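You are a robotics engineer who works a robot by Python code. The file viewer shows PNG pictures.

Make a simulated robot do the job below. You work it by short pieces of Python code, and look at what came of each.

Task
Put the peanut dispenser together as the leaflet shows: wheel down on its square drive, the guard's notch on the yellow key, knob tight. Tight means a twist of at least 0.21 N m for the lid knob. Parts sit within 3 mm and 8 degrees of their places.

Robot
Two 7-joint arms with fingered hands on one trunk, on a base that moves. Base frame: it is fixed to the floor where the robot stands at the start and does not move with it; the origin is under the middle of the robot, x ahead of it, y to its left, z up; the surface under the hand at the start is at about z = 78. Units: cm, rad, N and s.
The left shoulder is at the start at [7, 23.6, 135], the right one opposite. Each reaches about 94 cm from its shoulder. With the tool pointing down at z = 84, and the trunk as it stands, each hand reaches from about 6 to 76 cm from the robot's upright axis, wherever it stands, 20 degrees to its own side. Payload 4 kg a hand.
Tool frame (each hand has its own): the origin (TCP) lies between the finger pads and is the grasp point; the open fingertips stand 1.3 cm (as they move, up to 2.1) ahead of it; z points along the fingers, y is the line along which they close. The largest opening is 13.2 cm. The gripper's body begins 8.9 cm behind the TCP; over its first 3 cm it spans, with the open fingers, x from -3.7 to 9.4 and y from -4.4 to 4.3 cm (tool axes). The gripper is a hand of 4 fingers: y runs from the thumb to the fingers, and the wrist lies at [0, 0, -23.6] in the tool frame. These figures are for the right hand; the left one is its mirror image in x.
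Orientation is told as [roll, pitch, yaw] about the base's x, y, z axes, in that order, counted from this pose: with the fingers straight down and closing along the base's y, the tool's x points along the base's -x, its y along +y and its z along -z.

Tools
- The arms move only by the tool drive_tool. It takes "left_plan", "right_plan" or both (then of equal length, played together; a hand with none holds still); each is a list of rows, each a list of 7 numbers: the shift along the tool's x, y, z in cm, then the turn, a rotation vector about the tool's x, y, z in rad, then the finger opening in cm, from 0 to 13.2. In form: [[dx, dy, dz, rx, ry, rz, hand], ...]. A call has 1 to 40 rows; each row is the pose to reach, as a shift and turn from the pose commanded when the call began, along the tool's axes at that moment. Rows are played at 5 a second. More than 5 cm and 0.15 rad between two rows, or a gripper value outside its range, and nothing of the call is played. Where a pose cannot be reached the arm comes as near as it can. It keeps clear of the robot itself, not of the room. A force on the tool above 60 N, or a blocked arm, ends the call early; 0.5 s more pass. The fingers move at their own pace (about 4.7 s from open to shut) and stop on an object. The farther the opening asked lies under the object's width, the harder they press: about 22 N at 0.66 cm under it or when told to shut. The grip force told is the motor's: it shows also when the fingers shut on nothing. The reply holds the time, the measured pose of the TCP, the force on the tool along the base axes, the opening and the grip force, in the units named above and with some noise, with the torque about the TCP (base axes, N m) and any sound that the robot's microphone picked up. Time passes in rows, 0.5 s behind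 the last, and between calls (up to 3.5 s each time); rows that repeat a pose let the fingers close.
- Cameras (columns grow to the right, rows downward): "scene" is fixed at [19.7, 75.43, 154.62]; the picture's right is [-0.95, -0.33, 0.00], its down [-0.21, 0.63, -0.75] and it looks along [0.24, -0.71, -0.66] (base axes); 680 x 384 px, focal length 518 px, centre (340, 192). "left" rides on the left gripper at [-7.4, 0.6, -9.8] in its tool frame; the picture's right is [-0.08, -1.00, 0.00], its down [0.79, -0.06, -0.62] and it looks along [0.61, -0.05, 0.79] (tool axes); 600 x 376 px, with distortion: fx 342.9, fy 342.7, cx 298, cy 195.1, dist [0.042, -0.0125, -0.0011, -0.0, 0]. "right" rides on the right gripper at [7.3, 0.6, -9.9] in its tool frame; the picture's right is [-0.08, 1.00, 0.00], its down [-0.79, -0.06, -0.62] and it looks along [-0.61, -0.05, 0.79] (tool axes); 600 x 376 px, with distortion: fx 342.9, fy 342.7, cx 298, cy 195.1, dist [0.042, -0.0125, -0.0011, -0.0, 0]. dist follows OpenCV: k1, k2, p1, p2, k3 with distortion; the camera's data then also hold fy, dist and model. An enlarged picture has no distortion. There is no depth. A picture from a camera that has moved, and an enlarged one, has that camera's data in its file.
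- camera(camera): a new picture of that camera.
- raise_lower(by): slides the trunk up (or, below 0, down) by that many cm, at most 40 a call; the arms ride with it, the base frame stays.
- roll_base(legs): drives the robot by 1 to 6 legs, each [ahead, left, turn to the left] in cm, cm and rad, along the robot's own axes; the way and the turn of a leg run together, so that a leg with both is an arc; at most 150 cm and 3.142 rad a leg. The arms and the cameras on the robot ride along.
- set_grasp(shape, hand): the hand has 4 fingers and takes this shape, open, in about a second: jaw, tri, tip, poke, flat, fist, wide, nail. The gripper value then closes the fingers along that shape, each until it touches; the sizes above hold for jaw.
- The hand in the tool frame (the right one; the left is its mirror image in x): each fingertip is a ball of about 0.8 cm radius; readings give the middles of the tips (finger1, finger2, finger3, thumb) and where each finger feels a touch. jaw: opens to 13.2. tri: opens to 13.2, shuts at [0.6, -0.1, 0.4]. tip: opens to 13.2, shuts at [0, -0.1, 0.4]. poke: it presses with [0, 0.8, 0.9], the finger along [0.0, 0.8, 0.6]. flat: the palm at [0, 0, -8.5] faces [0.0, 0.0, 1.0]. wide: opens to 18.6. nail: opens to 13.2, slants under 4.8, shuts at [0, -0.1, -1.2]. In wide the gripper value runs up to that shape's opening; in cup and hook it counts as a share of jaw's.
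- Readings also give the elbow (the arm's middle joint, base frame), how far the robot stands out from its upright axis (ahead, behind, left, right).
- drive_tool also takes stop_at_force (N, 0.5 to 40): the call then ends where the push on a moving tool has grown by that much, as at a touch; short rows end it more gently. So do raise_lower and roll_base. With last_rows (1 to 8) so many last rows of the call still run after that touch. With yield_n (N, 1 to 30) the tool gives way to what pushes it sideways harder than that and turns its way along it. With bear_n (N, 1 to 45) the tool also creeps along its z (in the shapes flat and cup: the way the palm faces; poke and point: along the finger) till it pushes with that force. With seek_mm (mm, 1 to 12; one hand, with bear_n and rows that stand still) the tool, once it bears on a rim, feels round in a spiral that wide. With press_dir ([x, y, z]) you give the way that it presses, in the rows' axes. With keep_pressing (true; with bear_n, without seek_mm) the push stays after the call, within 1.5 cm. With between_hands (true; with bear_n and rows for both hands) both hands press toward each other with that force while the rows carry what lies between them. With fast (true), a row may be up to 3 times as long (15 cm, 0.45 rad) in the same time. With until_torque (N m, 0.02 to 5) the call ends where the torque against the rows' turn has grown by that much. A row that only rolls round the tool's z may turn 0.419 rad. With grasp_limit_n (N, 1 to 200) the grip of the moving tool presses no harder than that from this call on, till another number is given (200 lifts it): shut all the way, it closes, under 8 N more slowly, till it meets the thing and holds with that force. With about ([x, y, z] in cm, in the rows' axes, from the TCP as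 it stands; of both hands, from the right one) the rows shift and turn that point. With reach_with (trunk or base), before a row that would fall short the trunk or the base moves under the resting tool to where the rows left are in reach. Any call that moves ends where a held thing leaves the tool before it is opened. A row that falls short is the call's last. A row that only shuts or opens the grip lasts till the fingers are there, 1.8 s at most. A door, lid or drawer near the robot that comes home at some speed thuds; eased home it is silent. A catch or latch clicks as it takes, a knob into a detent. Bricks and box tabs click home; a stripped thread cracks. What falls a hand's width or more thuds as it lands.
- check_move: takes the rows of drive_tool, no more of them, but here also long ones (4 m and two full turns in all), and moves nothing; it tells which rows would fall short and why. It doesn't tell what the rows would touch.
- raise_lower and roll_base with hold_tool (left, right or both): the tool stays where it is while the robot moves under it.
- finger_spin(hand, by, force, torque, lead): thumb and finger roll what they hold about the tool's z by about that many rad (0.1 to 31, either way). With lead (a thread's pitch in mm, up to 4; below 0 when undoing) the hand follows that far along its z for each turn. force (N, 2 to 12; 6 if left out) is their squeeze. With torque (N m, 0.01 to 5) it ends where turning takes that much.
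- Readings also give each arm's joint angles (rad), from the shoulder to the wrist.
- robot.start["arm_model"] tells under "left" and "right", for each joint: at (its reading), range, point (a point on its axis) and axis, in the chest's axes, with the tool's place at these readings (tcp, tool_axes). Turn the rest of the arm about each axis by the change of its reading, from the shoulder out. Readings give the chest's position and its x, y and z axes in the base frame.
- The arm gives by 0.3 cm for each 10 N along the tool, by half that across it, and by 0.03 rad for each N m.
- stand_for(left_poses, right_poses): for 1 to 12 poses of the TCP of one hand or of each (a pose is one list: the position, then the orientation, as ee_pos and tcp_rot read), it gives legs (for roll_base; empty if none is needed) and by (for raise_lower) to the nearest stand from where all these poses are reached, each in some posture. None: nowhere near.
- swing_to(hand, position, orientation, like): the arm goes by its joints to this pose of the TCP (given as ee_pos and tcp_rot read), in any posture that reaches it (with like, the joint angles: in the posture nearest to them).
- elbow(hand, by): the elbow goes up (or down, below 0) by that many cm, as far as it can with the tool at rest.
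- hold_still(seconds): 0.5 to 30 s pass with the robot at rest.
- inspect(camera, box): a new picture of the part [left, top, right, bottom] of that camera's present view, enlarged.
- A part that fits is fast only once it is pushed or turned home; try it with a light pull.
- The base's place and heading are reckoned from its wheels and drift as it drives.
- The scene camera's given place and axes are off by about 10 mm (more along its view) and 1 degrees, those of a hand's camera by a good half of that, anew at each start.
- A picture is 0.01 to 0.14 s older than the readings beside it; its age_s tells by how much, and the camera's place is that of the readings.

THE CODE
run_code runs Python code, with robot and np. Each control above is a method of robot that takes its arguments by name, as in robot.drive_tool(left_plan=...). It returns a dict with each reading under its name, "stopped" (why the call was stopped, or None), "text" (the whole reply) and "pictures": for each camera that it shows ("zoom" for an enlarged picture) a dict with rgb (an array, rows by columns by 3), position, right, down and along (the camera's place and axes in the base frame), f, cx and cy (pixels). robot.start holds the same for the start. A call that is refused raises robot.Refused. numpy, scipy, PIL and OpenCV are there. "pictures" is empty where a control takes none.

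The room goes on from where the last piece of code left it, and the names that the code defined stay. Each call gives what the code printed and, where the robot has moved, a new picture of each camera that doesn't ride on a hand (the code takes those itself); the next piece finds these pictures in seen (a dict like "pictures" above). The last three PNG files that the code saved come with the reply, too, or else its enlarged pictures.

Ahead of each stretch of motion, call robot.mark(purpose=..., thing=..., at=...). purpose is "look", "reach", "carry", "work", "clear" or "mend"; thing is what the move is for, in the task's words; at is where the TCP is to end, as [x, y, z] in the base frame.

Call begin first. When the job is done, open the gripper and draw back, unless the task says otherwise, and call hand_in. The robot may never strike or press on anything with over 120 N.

Request:
begin()

```text
The code runs in /workdir/runs/start0.
time: 0.0
left_ee_pos: [53.09, 15.22, 106.25]
left_tcp_rot: [0.0, 0.003, 0.0]
left_contact_force: [-0.2, 0.0, 0.2]
left_torque: [0.03, 0.01, 0.0]
left_opening: 13.18
left_finger_force: 0.1
left_shape: jaw
left_fingertips: [[-2.26, 7.38, 0.43], [0.04, 7.42, 0.52], [2.23, 7.43, 0.53], [-0.01, -7.65, 0.36]]
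left_joint angles: [1.906, 0.524, -1.958, 1.772, -1.302, 0.237, -1.916]
left_elbow: [36.98, 38.79, 144.41]
right_ee_pos: [48.22, -28.51, 116.73]
right_tcp_rot: [0.001, 0.0, 0.002]
right_contact_force: [0.4, -0.3, 0.2]
right_torque: [-0.05, -0.02, 0.01]
right_opening: 13.18
right_finger_force: 0.0
right_shape: jaw
right_fingertips: [[2.29, 7.4, 0.47], [-0.02, 7.38, 0.54], [-2.29, 7.35, 0.46], [-0.01, -7.49, 0.43]]
right_joint angles: [-0.667, 2.381, 0.757, 2.002, -1.21, 0.504, 1.072]
right_elbow: [25.44, -46.09, 154.56]
trunk travel left (down, up): [-82.9, 11.1]
robot x, y, heading: [0.28, -0.24, -0.001]
stands out: [63.1, 28.8, 46.0, 54.3]
chest position: [0.58, -0.09, 135.06]
chest axes: [[1.0, 0.0, -0.0036], [0.0, 1.0, 0.0005], [0.0036, -0.0005, 1.0]]
at 0 s; pictures: scene
```

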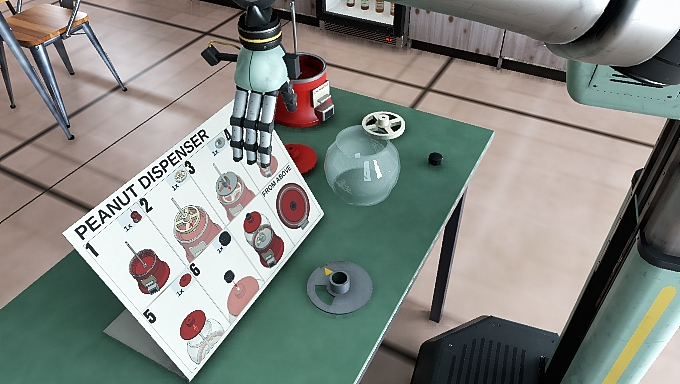

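```python
from PIL import Image
import os
def save(p,name,scale=1):
    im=Image.fromarray(p['rgb'])
    if scale!=1: im=im.resize((int(im.width*scale),int(im.height*scale)),Image.LANCZOS)
    im.save(name)
print(robot.start.keys())
r=robot.inspect(camera='scene',box=[50,90,340,384]); save(r['pictures']['zoom'],'a.png'); print(r['pictures']['zoom']['rgb'].shape)
L0=robot.camera(camera='left'); save(L0['pictures']['left'],'b.png',2)
R0=robot.camera(camera='right'); save(R0['pictures']['right'],'c.png',2)
print(R0['text'])
print({k:v for k,v in R0['pictures']['right'].items() if k!='rgb'})
print(robot.start['arm_model'])
```

```text
dict_keys(['stopped', 'text', 'time', 'left_ee_pos', 'left_tcp_rot', 'left_contact_force', 'left_torque', 'left_opening', 'left_finger_force', 'left_shape', 'left_fingertips', 'left_joint angles', 'left_elbow', 'right_ee_pos', 'right_tcp_rot', 'right_contact_force', 'right_torque', 'right_opening', 'right_finger_force', 'right_shape', 'right_fingertips', 'right_joint angles', 'right_elbow', 'trunk travel left (down, up)', 'robot x, y, heading', 'stands out', 'chest position', 'chest axes', 'pictures', 'arm_model'])
(384, 680, 3)
taken
{'position': array([ 41.04, -27.79, 126.46]), 'right': array([7.68e-02, 9.97e-01, 9.00e-04]), 'down': array([ 0.7862, -0.0611,  0.6149]), 'along': array([ 0.6132, -0.0465, -0.7886]), 'f': 342.9, 'cx': 298.0, 'cy': 195.1, 'fy': 342.7, 'dist': array([ 0.042 , -0.0125, -0.0011, -0.    ,  0.    ]), 'model': 'radial', 'age_s': 0.079}
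{'left': {'at': [1.90555, 0.52395, -1.95843, 1.77221, -1.30167, 0.23771, -1.91672], 'range': [[-1.15192, 2.96706], [-0.40143, 2.56563], [-2.56563, 2.56563], [0.03491, 2.51327], [-1.46608, 1.46608], [-2.00713, 2.00713], [-3.00197, 3.00197]], 'point': [[6.51, 16.29, 0.04], [6.51, 23.61, 0.04], [15.02, 28.83, 3.03], [36.65, 38.48, 9.38], [50.37, 14.7, 2.97], [52.15, 15.33, -4.65], [52.19, 15.32, -10.15]], 'axis': [[0.0, -1.0, 0.0005], [-0.3319, 0.0004, 0.9433], [-0.8168, -0.5004, -0.2872], [0.1289, 0.3269, -0.9362], [-0.9128, -0.3299, -0.2409], [-0.3394, 0.9406, -0.0024], [-0.0061, 0.0003, 1.0]], 'slides': [False, False, False, False, False, False, False], 'tcp': [52.3, 15.32, -28.28], 'tool_axes': [[-1.0, -0.0003, -0.0061], [-0.0003, 1.0, -0.0003], [0.0061, -0.0003, -1.0]]}, 'right': {'at': [-0.66619, 2.3808, 0.7566, 2.00137, -1.20969, 0.50405, 1.07233], 'range': [[-1.15192, 2.96706], [-0.40143, 2.56563], [-2.56563, 2.56563], [0.03491, 2.51327], [-1.46608, 1.46608], [-2.00713, 2.00713], [-3.00197, 3.00197]], 'point': [[6.51, -16.16, 0.06], [6.51, -23.49, 0.06], [11.15, -30.67, 6.02], [24.7, -45.87, 19.68], [43.9, -26.46, 12.64], [47.27, -28.28, 5.79], [47.31, -28.29, 0.29]], 'axis': [[0.0, -1.0, 0.0005], [-0.7885, 0.0003, 0.6151], [0.4455, -0.6892, 0.5714], [-0.233, 0.527, 0.8173], [0.7657, -0.4188, 0.4883], [0.4786, 0.878, 0.0025], [0.0065, -0.0007, -1.0]], 'slides': [False, False, False, False, False, False, False], 'tcp': [47.43, -28.3, -17.84], 'tool_axes': [[-1.0, 0.0006, -0.0065], [0.0006, 1.0, -0.0007], [0.0065, -0.0007, -1.0]]}}
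at 0 s; pictures: a.png, b.png, c.png
```

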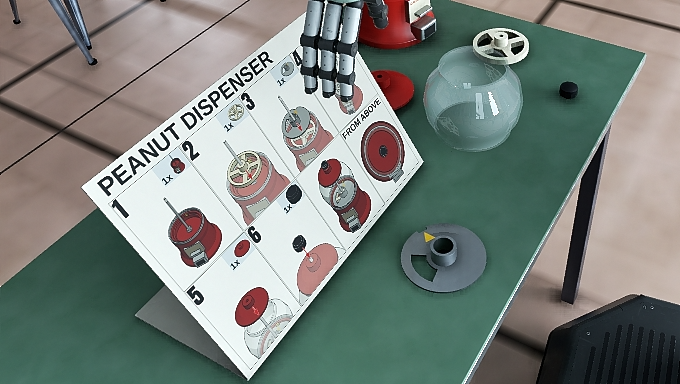

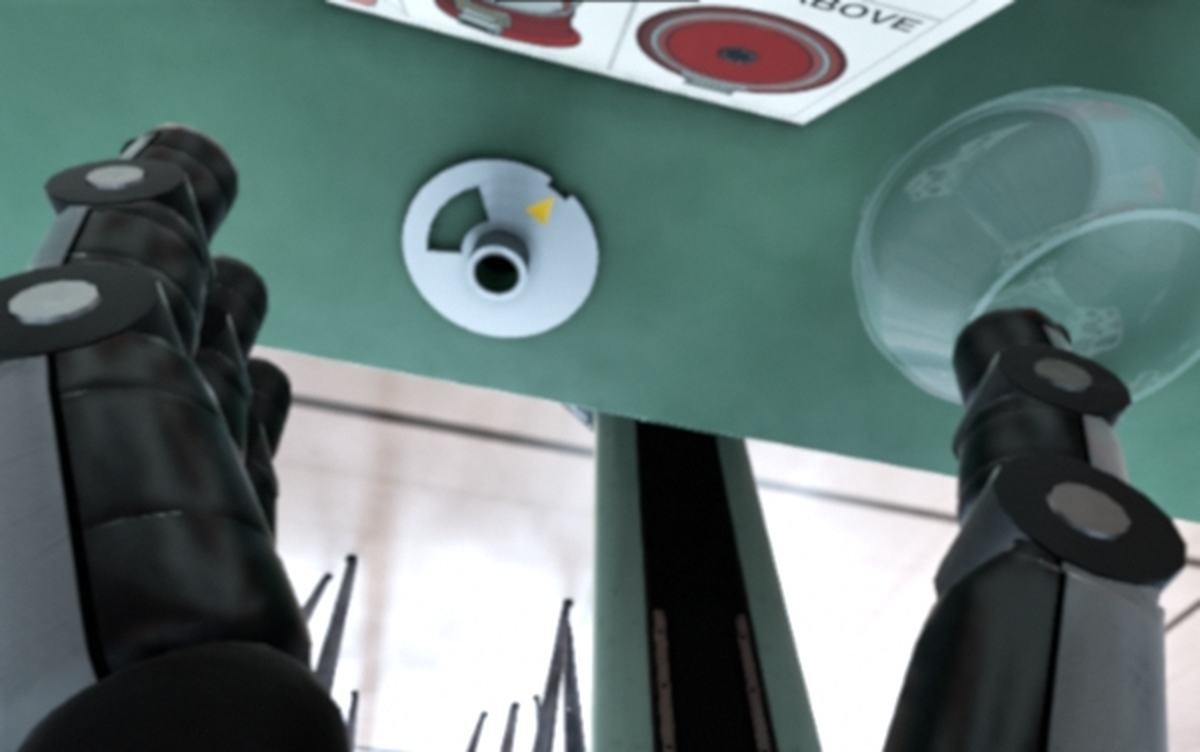

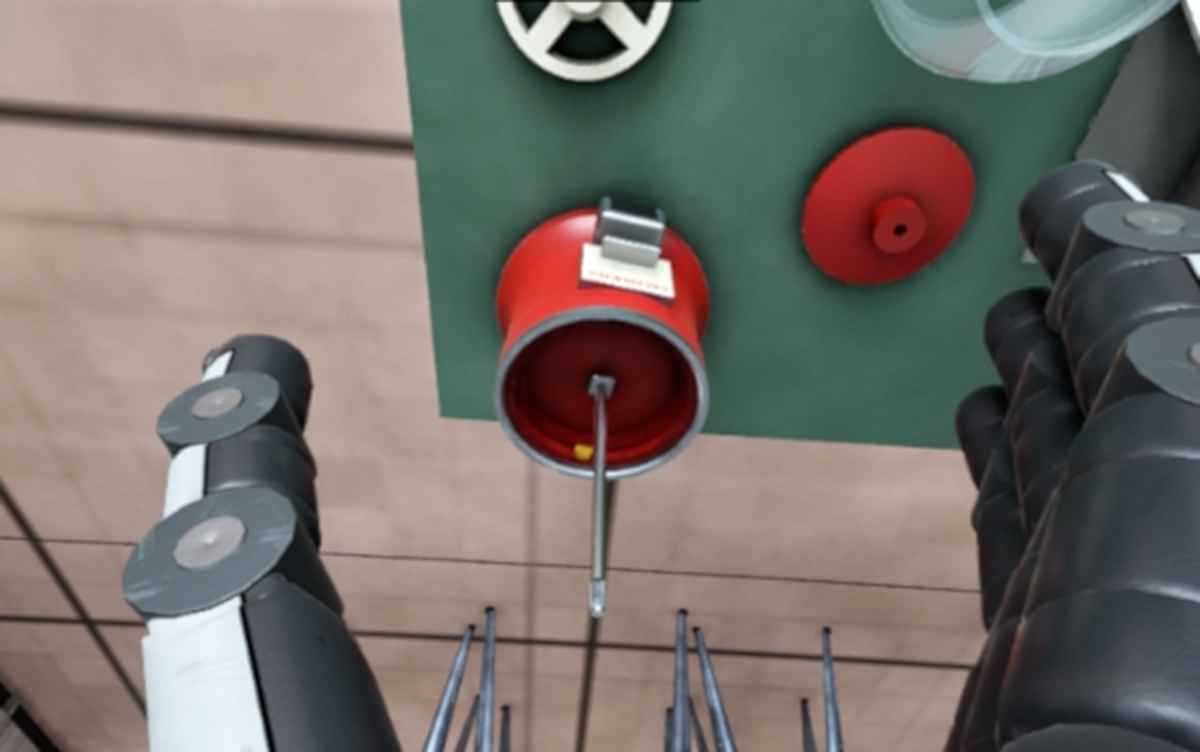

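```python
def zoom(cam,box,name=None,scale=2):
    r=robot.inspect(camera=cam,box=box); p=r['pictures']['zoom']
    if name: save(p,name,scale)
    return p
z1=zoom('scene',[100,160,260,250],'a.png')
z2=zoom('scene',[190,125,350,215],'b.png')
z3=zoom('scene',[190,190,350,280],'c.png')
print({k:v for k,v in z1.items() if k!='rgb'})
```

```text
{'position': array([ 19.7 ,  75.43, 154.62]), 'right': array([-0.9457, -0.3252,  0.    ]), 'down': array([-0.2149,  0.6251, -0.7503]), 'along': array([ 0.244 , -0.7096, -0.6611]), 'f': 2200.7, 'cx': 1020.0, 'cy': 136.8, 'age_s': 0.102}
at 0 s; pictures: a.png, b.png, c.png
```

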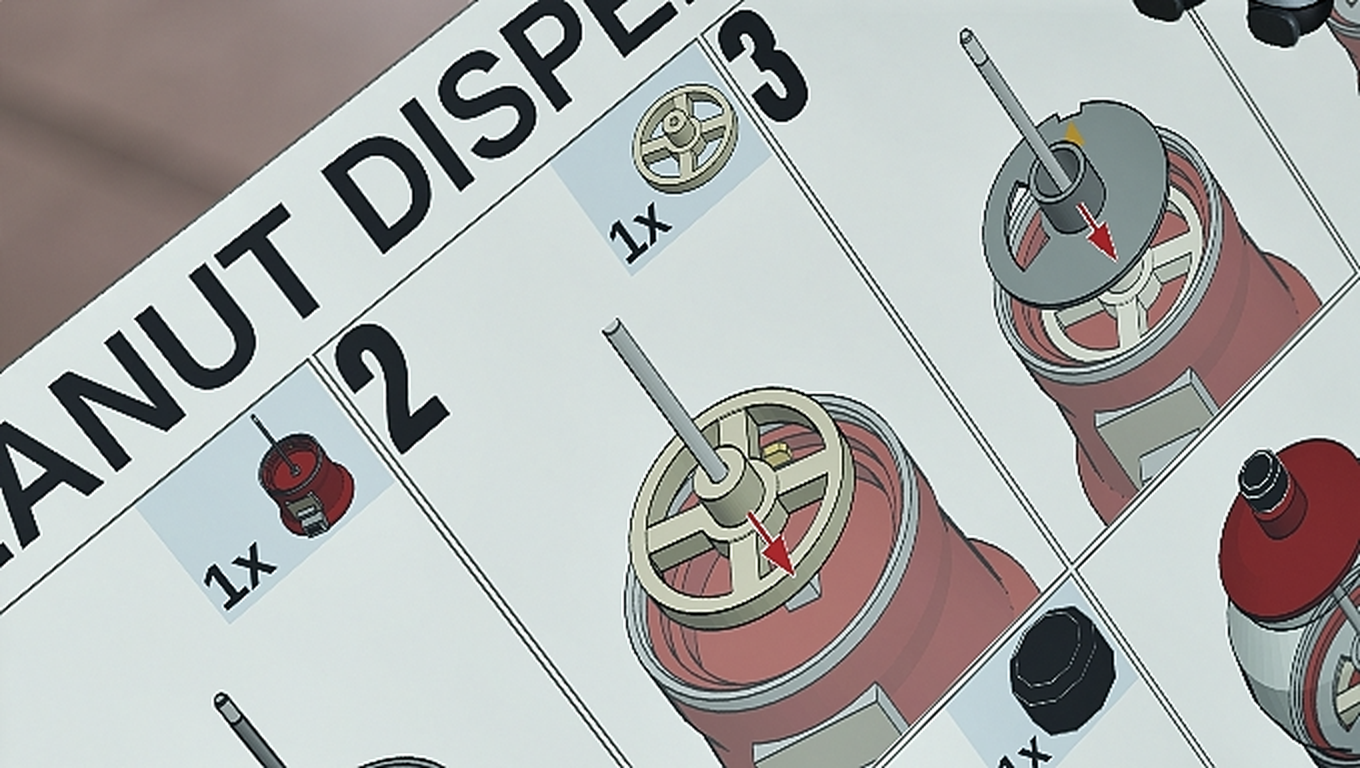

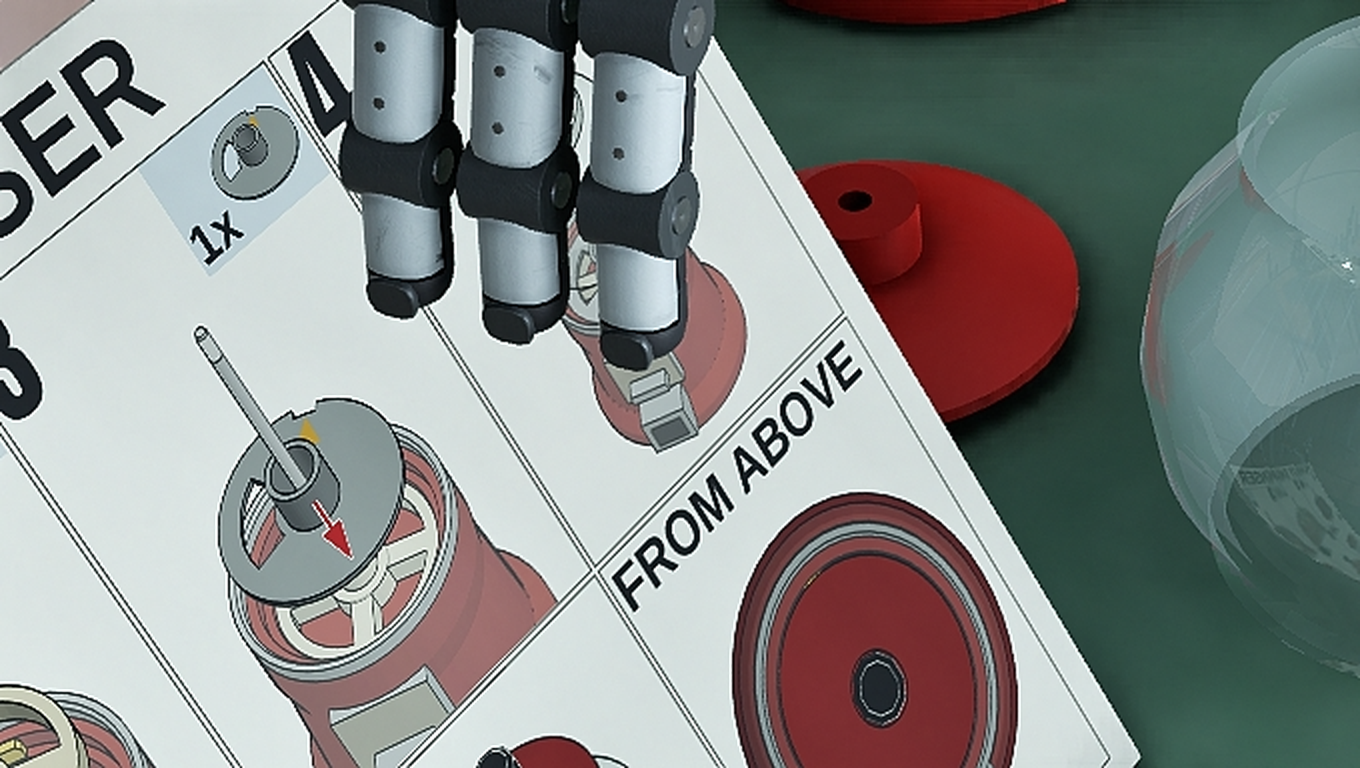

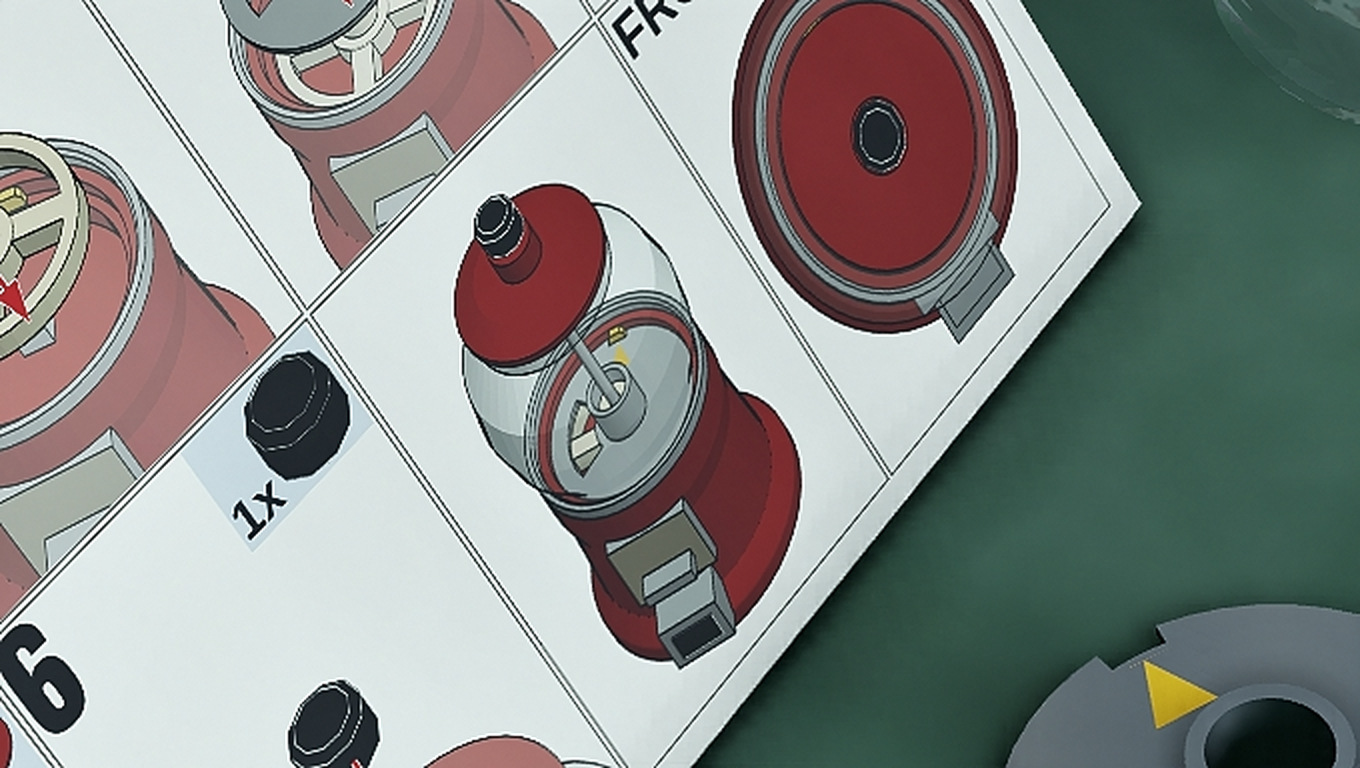

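```python
z1=zoom('scene',[80,205,240,300],'a.png')
z2=zoom('scene',[110,255,300,375],'b.png')
z3=zoom('scene',[250,0,490,215],'c.png')
```

```text
at 0 s; pictures: a.png, b.png, c.png
```

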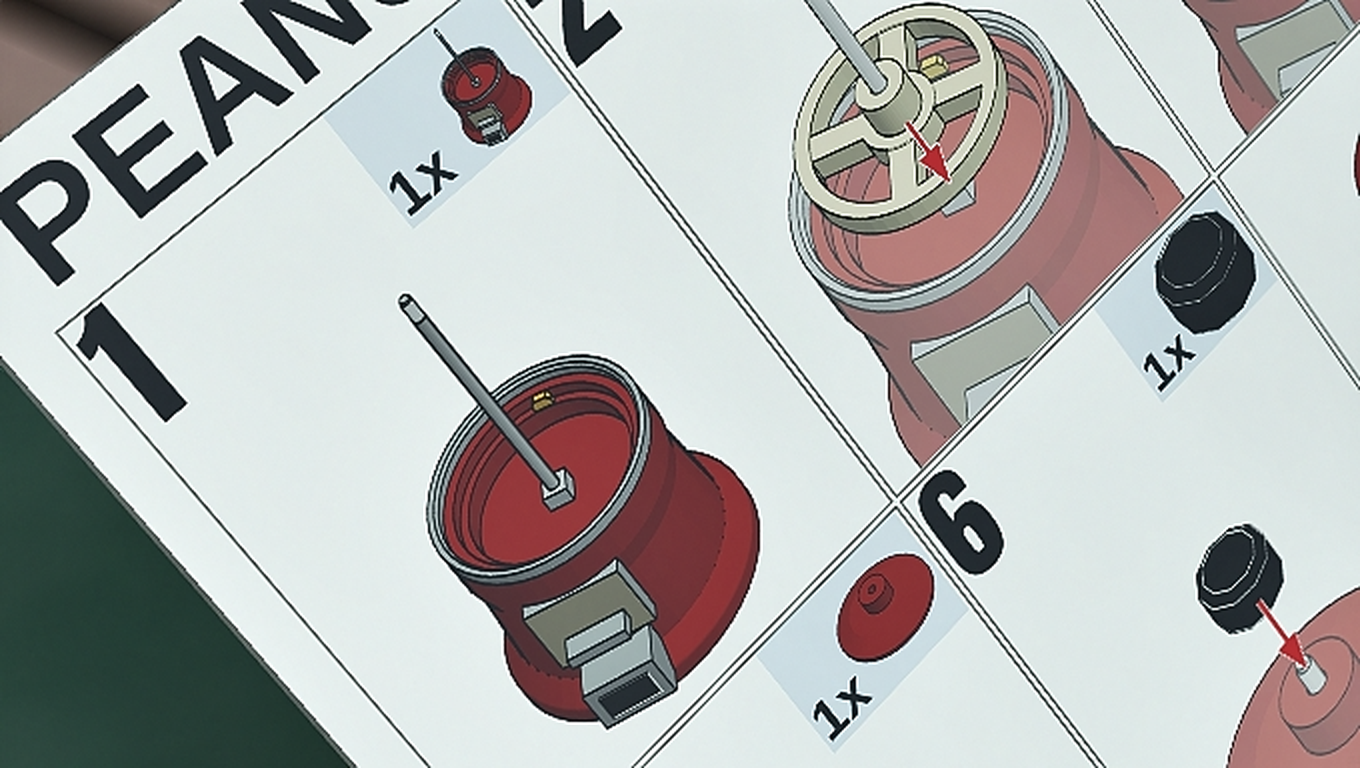

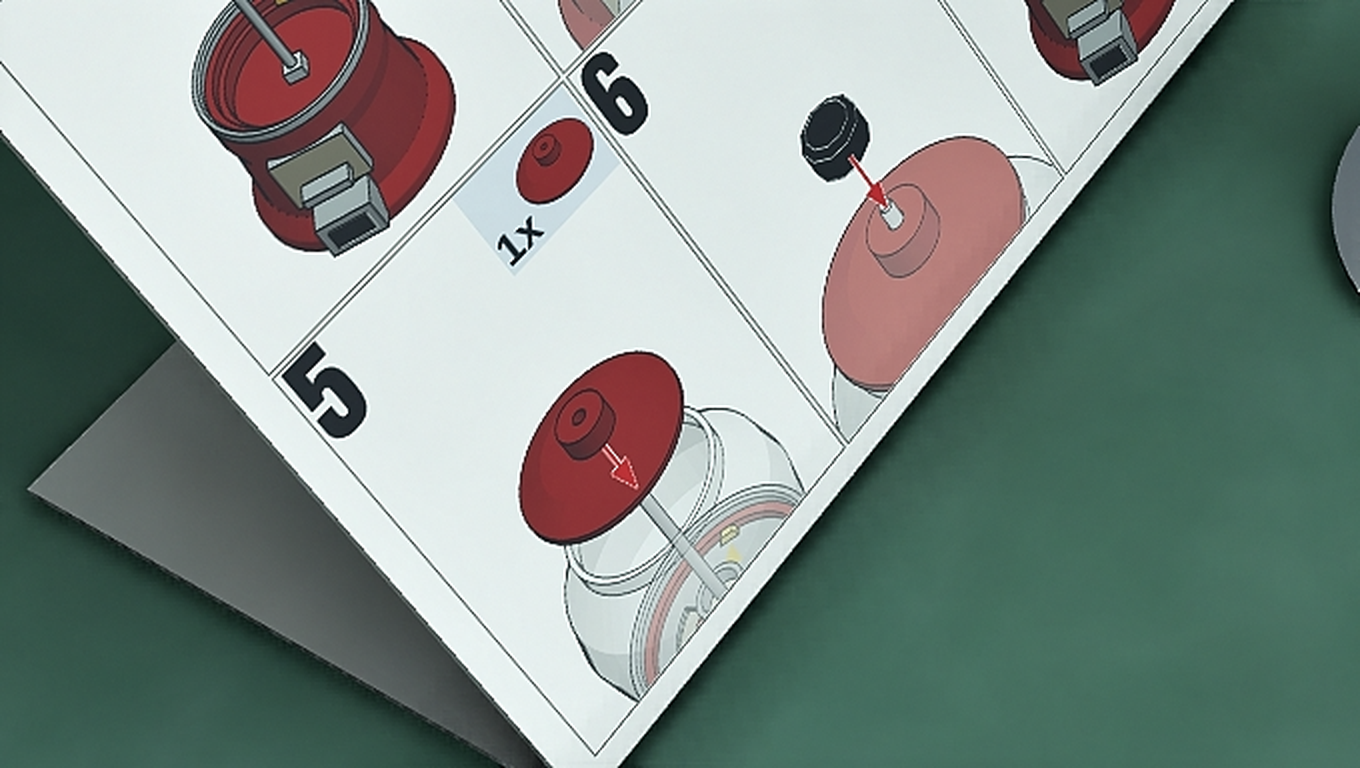

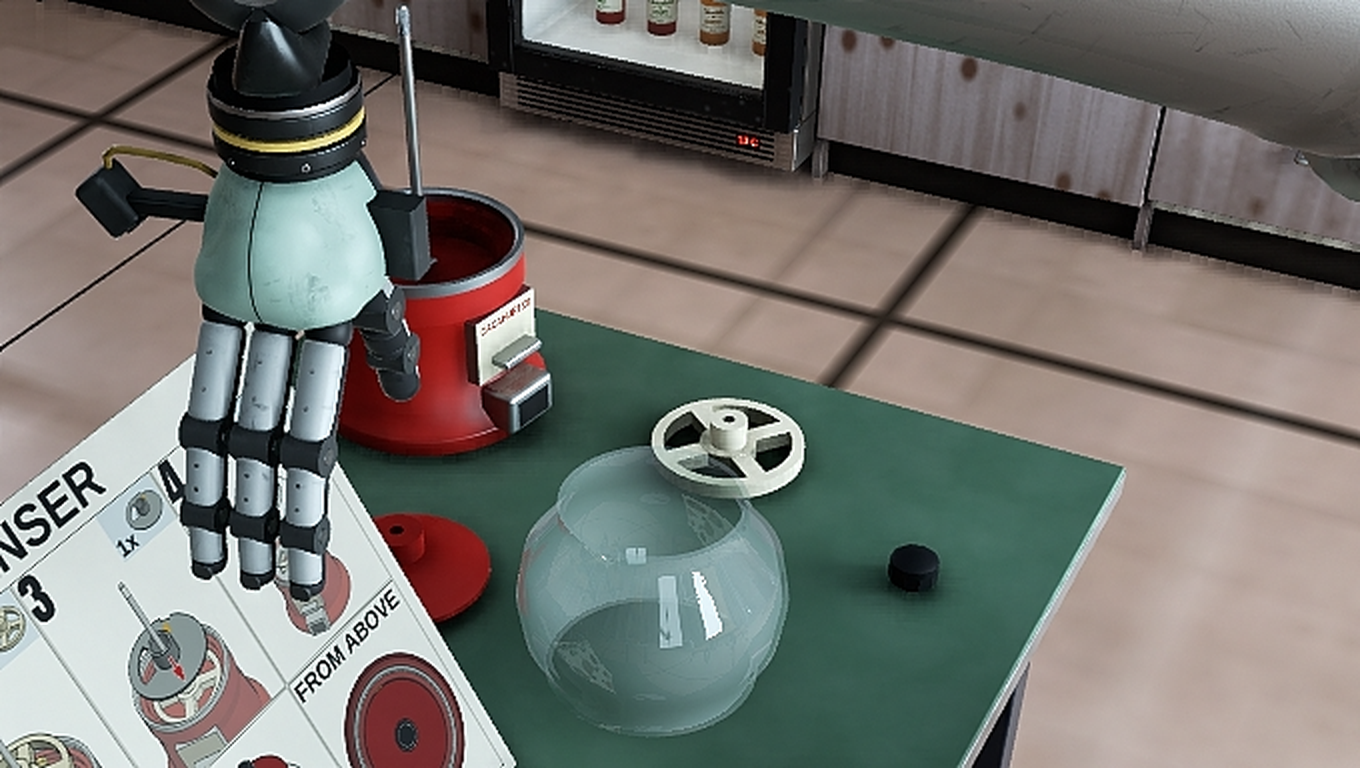

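```python
import cv2
from scipy.spatial.transform import Rotation as Rot
from scipy.optimize import least_squares
def ray(p,u,v):
    fx=p['f']; fy=p.get('fy',fx)
    if 'dist' in p and p['dist'] is not None:
        K=np.array([[fx,0,p['cx']],[0,fy,p['cy']],[0,0,1.]])
        x,y=cv2.undistortPoints(np.array([[[u,v]]],float),K,np.array(p['dist'],float))[0,0]
    else: x,y=(u-p['cx'])/fx,(v-p['cy'])/fy
    d=np.array(p['along'])+x*np.array(p['right'])+y*np.array(p['down'])
    return np.array(p['position'],float),d/np.linalg.norm(d)
def onz(p,u,v,z):
    o,d=ray(p,u,v); return o+d*(z-o[2])/d[2]
def proj(p,X):
    X=np.atleast_2d(X)-np.array(p['position'])
    M=np.array([p['right'],p['down'],p['along']],float)
    c=X@np.linalg.inv(M)
    x,y=c[:,0]/c[:,2],c[:,1]/c[:,2]
    if 'dist' in p and p['dist'] is not None:
        k1,k2,p1,p2,k3=p['dist']; r2=x*x+y*y; s=1+k1*r2+k2*r2*r2+k3*r2**3
        x,y=x*s+2*p1*x*y+p2*(r2+2*x*x), y*s+p1*(r2+2*y*y)+2*p2*x*y
    return np.stack([p['f']*x+p['cx'],p.get('fy',p['f'])*y+p['cy']],1)
def tri(*obs):
    A=np.zeros((3,3));b=np.zeros(3);rs=[]
    for p,u,v in obs:
        o,d=ray(p,u,v); P=np.eye(3)-np.outer(d,d); A+=P;b+=P@o; rs.append((o,P))
    X=np.linalg.solve(A,b); return X,[round(float(np.linalg.norm(P@(X-o))),2) for o,P in rs]
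np.set_printoptions(precision=3,suppress=True)
zb_r=zoom('right',[220,140,380,240],'a.png')
zb_r2=zoom('right',[130,95,480,315],'b.png')
zw_s=zoom('scene',[340,100,440,157],'c.png')
print(zb_r['rgb'].shape, zb_r['f'],zw_s['f'])
```

```text
(377, 600, 3) 1288.9 3488.4
at 0 s; pictures: a.png, b.png, c.png
```

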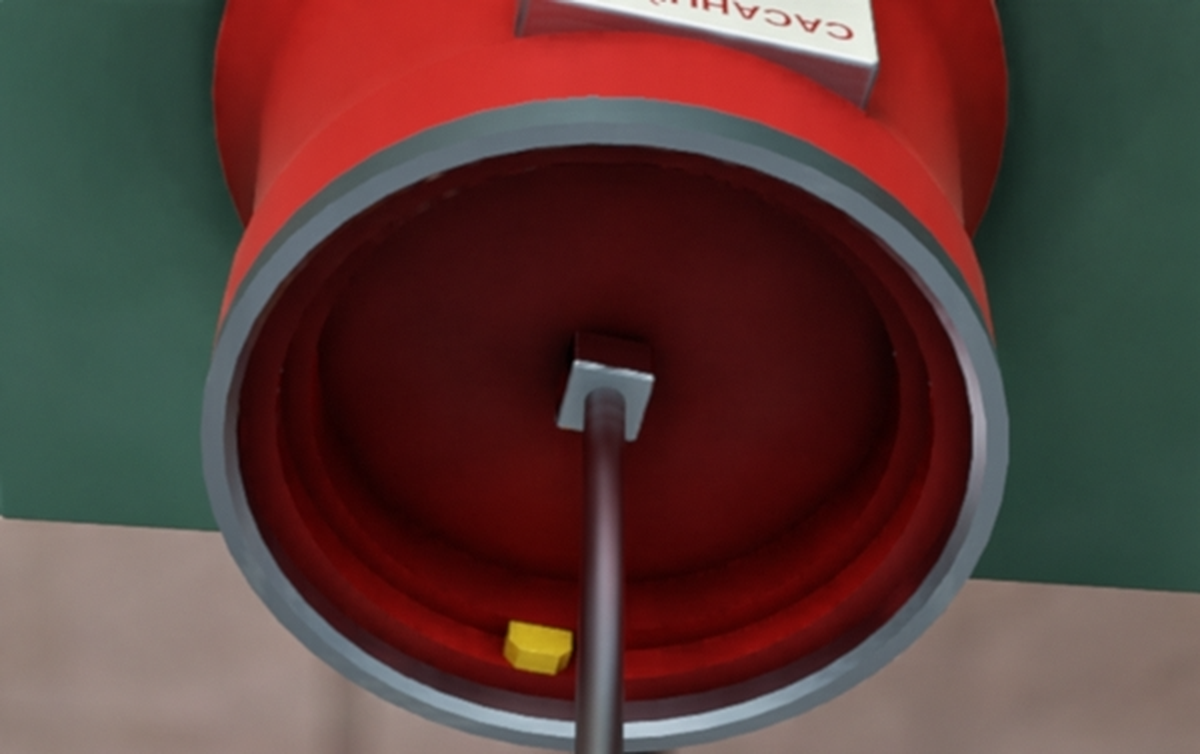

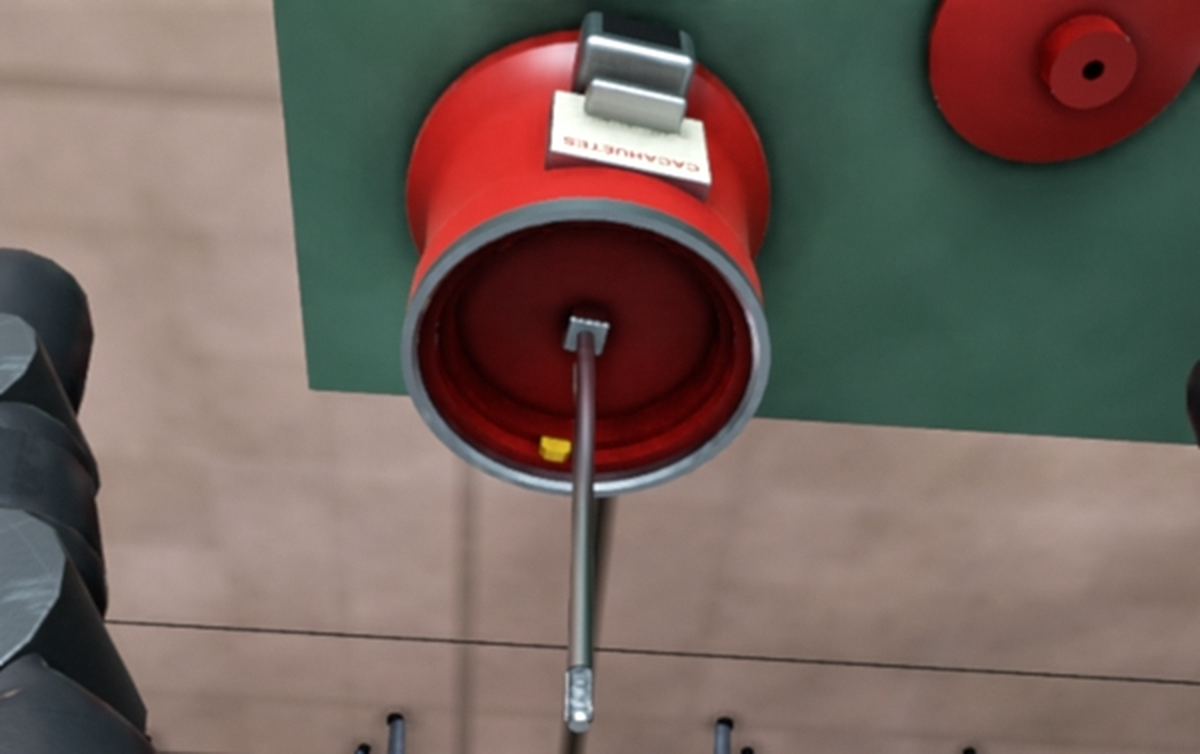

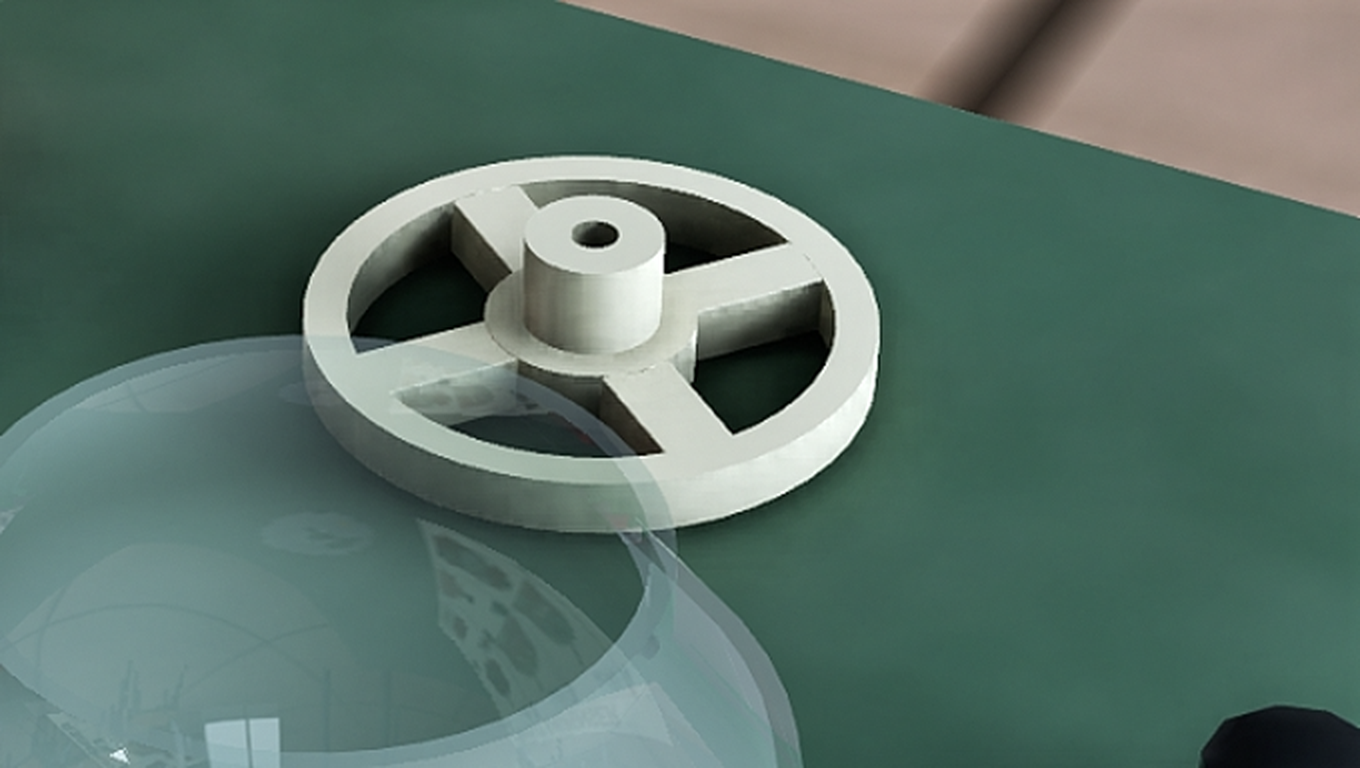

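```python
zb_s=zoom('scene',[215,0,385,135],'a.png')
zk_s=zoom('scene',[405,140,465,175],'b.png')
zg_s=zoom('scene',[285,115,445,215],'c.png')
print(zb_s['rgb'].shape,zk_s['rgb'].shape,zg_s['rgb'].shape)
```

```text
(384, 680, 3) (384, 680, 3) (384, 680, 3)
at 0 s; pictures: a.png, b.png, c.png
```

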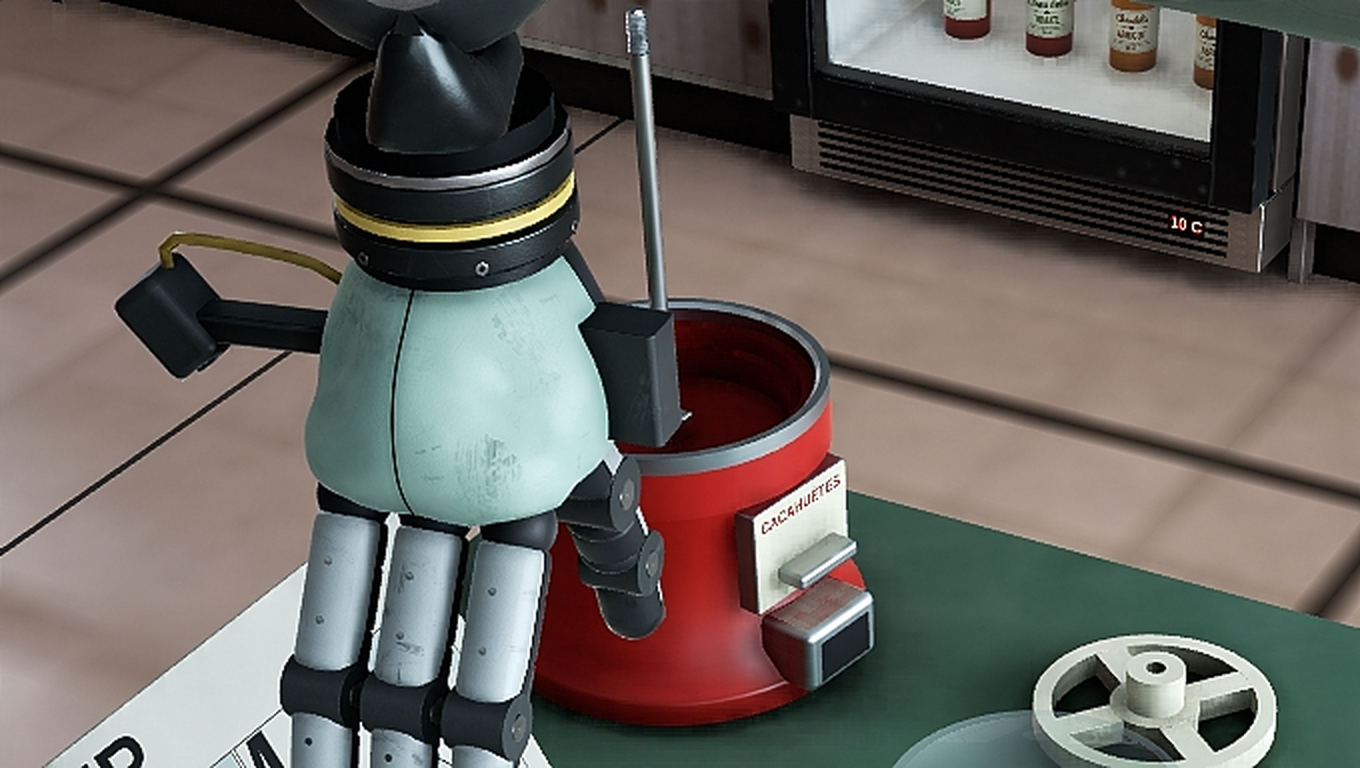

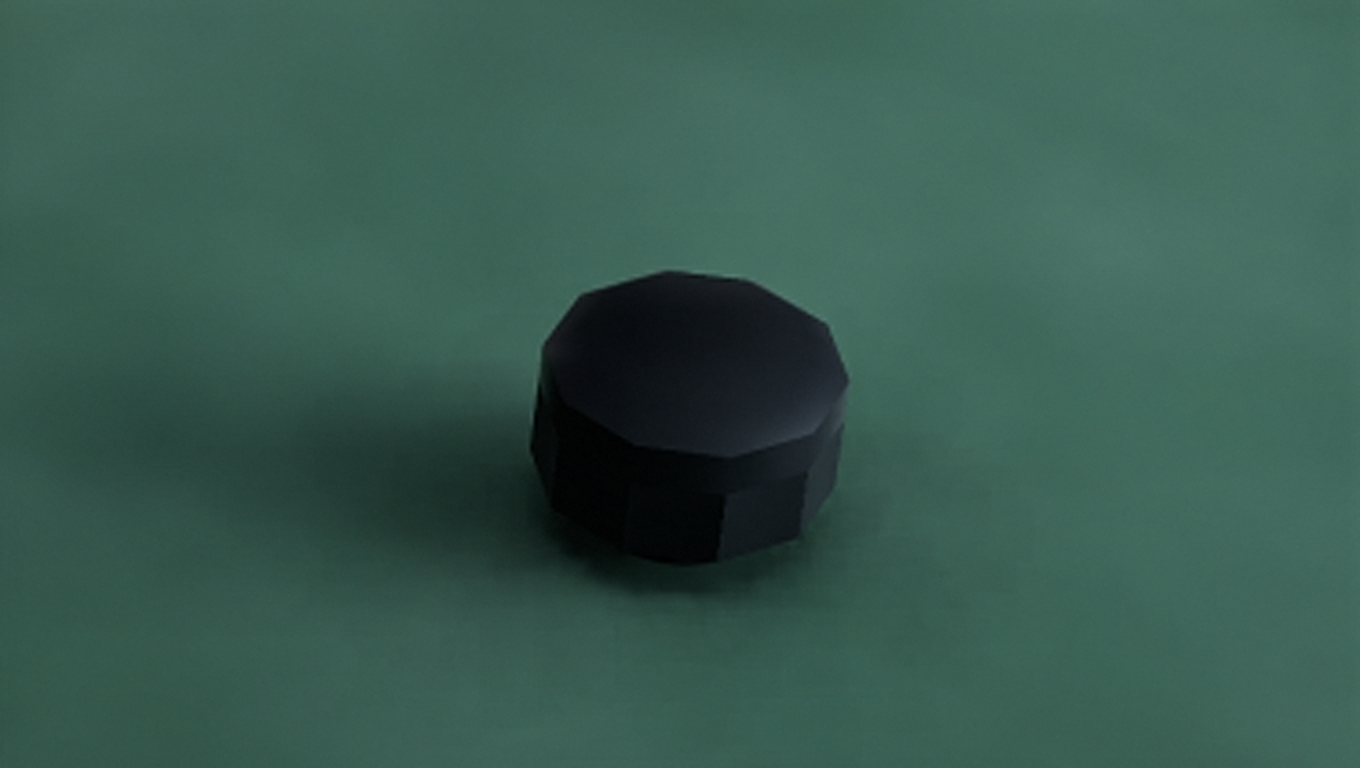

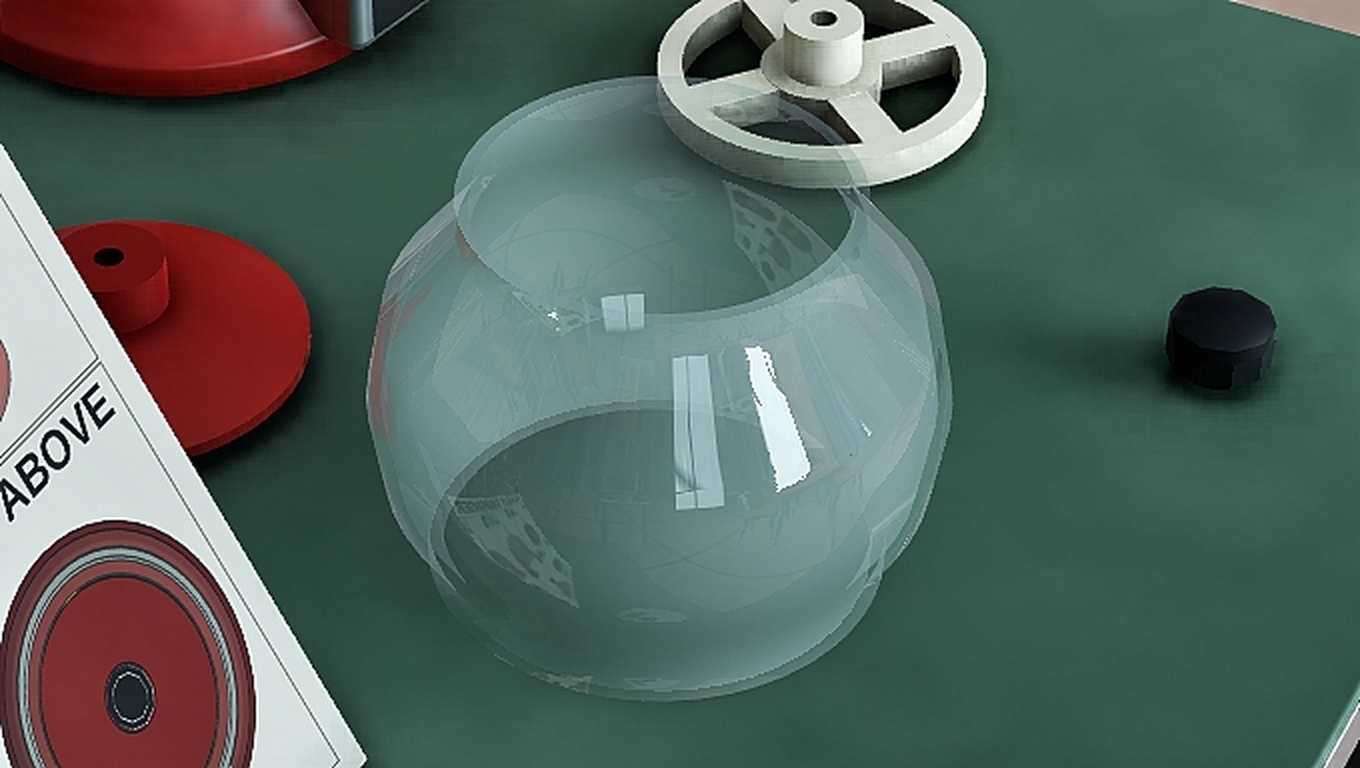

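```python
zgu_s=zoom('scene',[280,250,400,322],'a.png')
zgu_l=zoom('left',[165,70,335,178],'b.png')
zl_r=zoom('right',[370,55,530,155],'c.png')
```

```text
at 0 s; pictures: a.png, b.png, c.png
```

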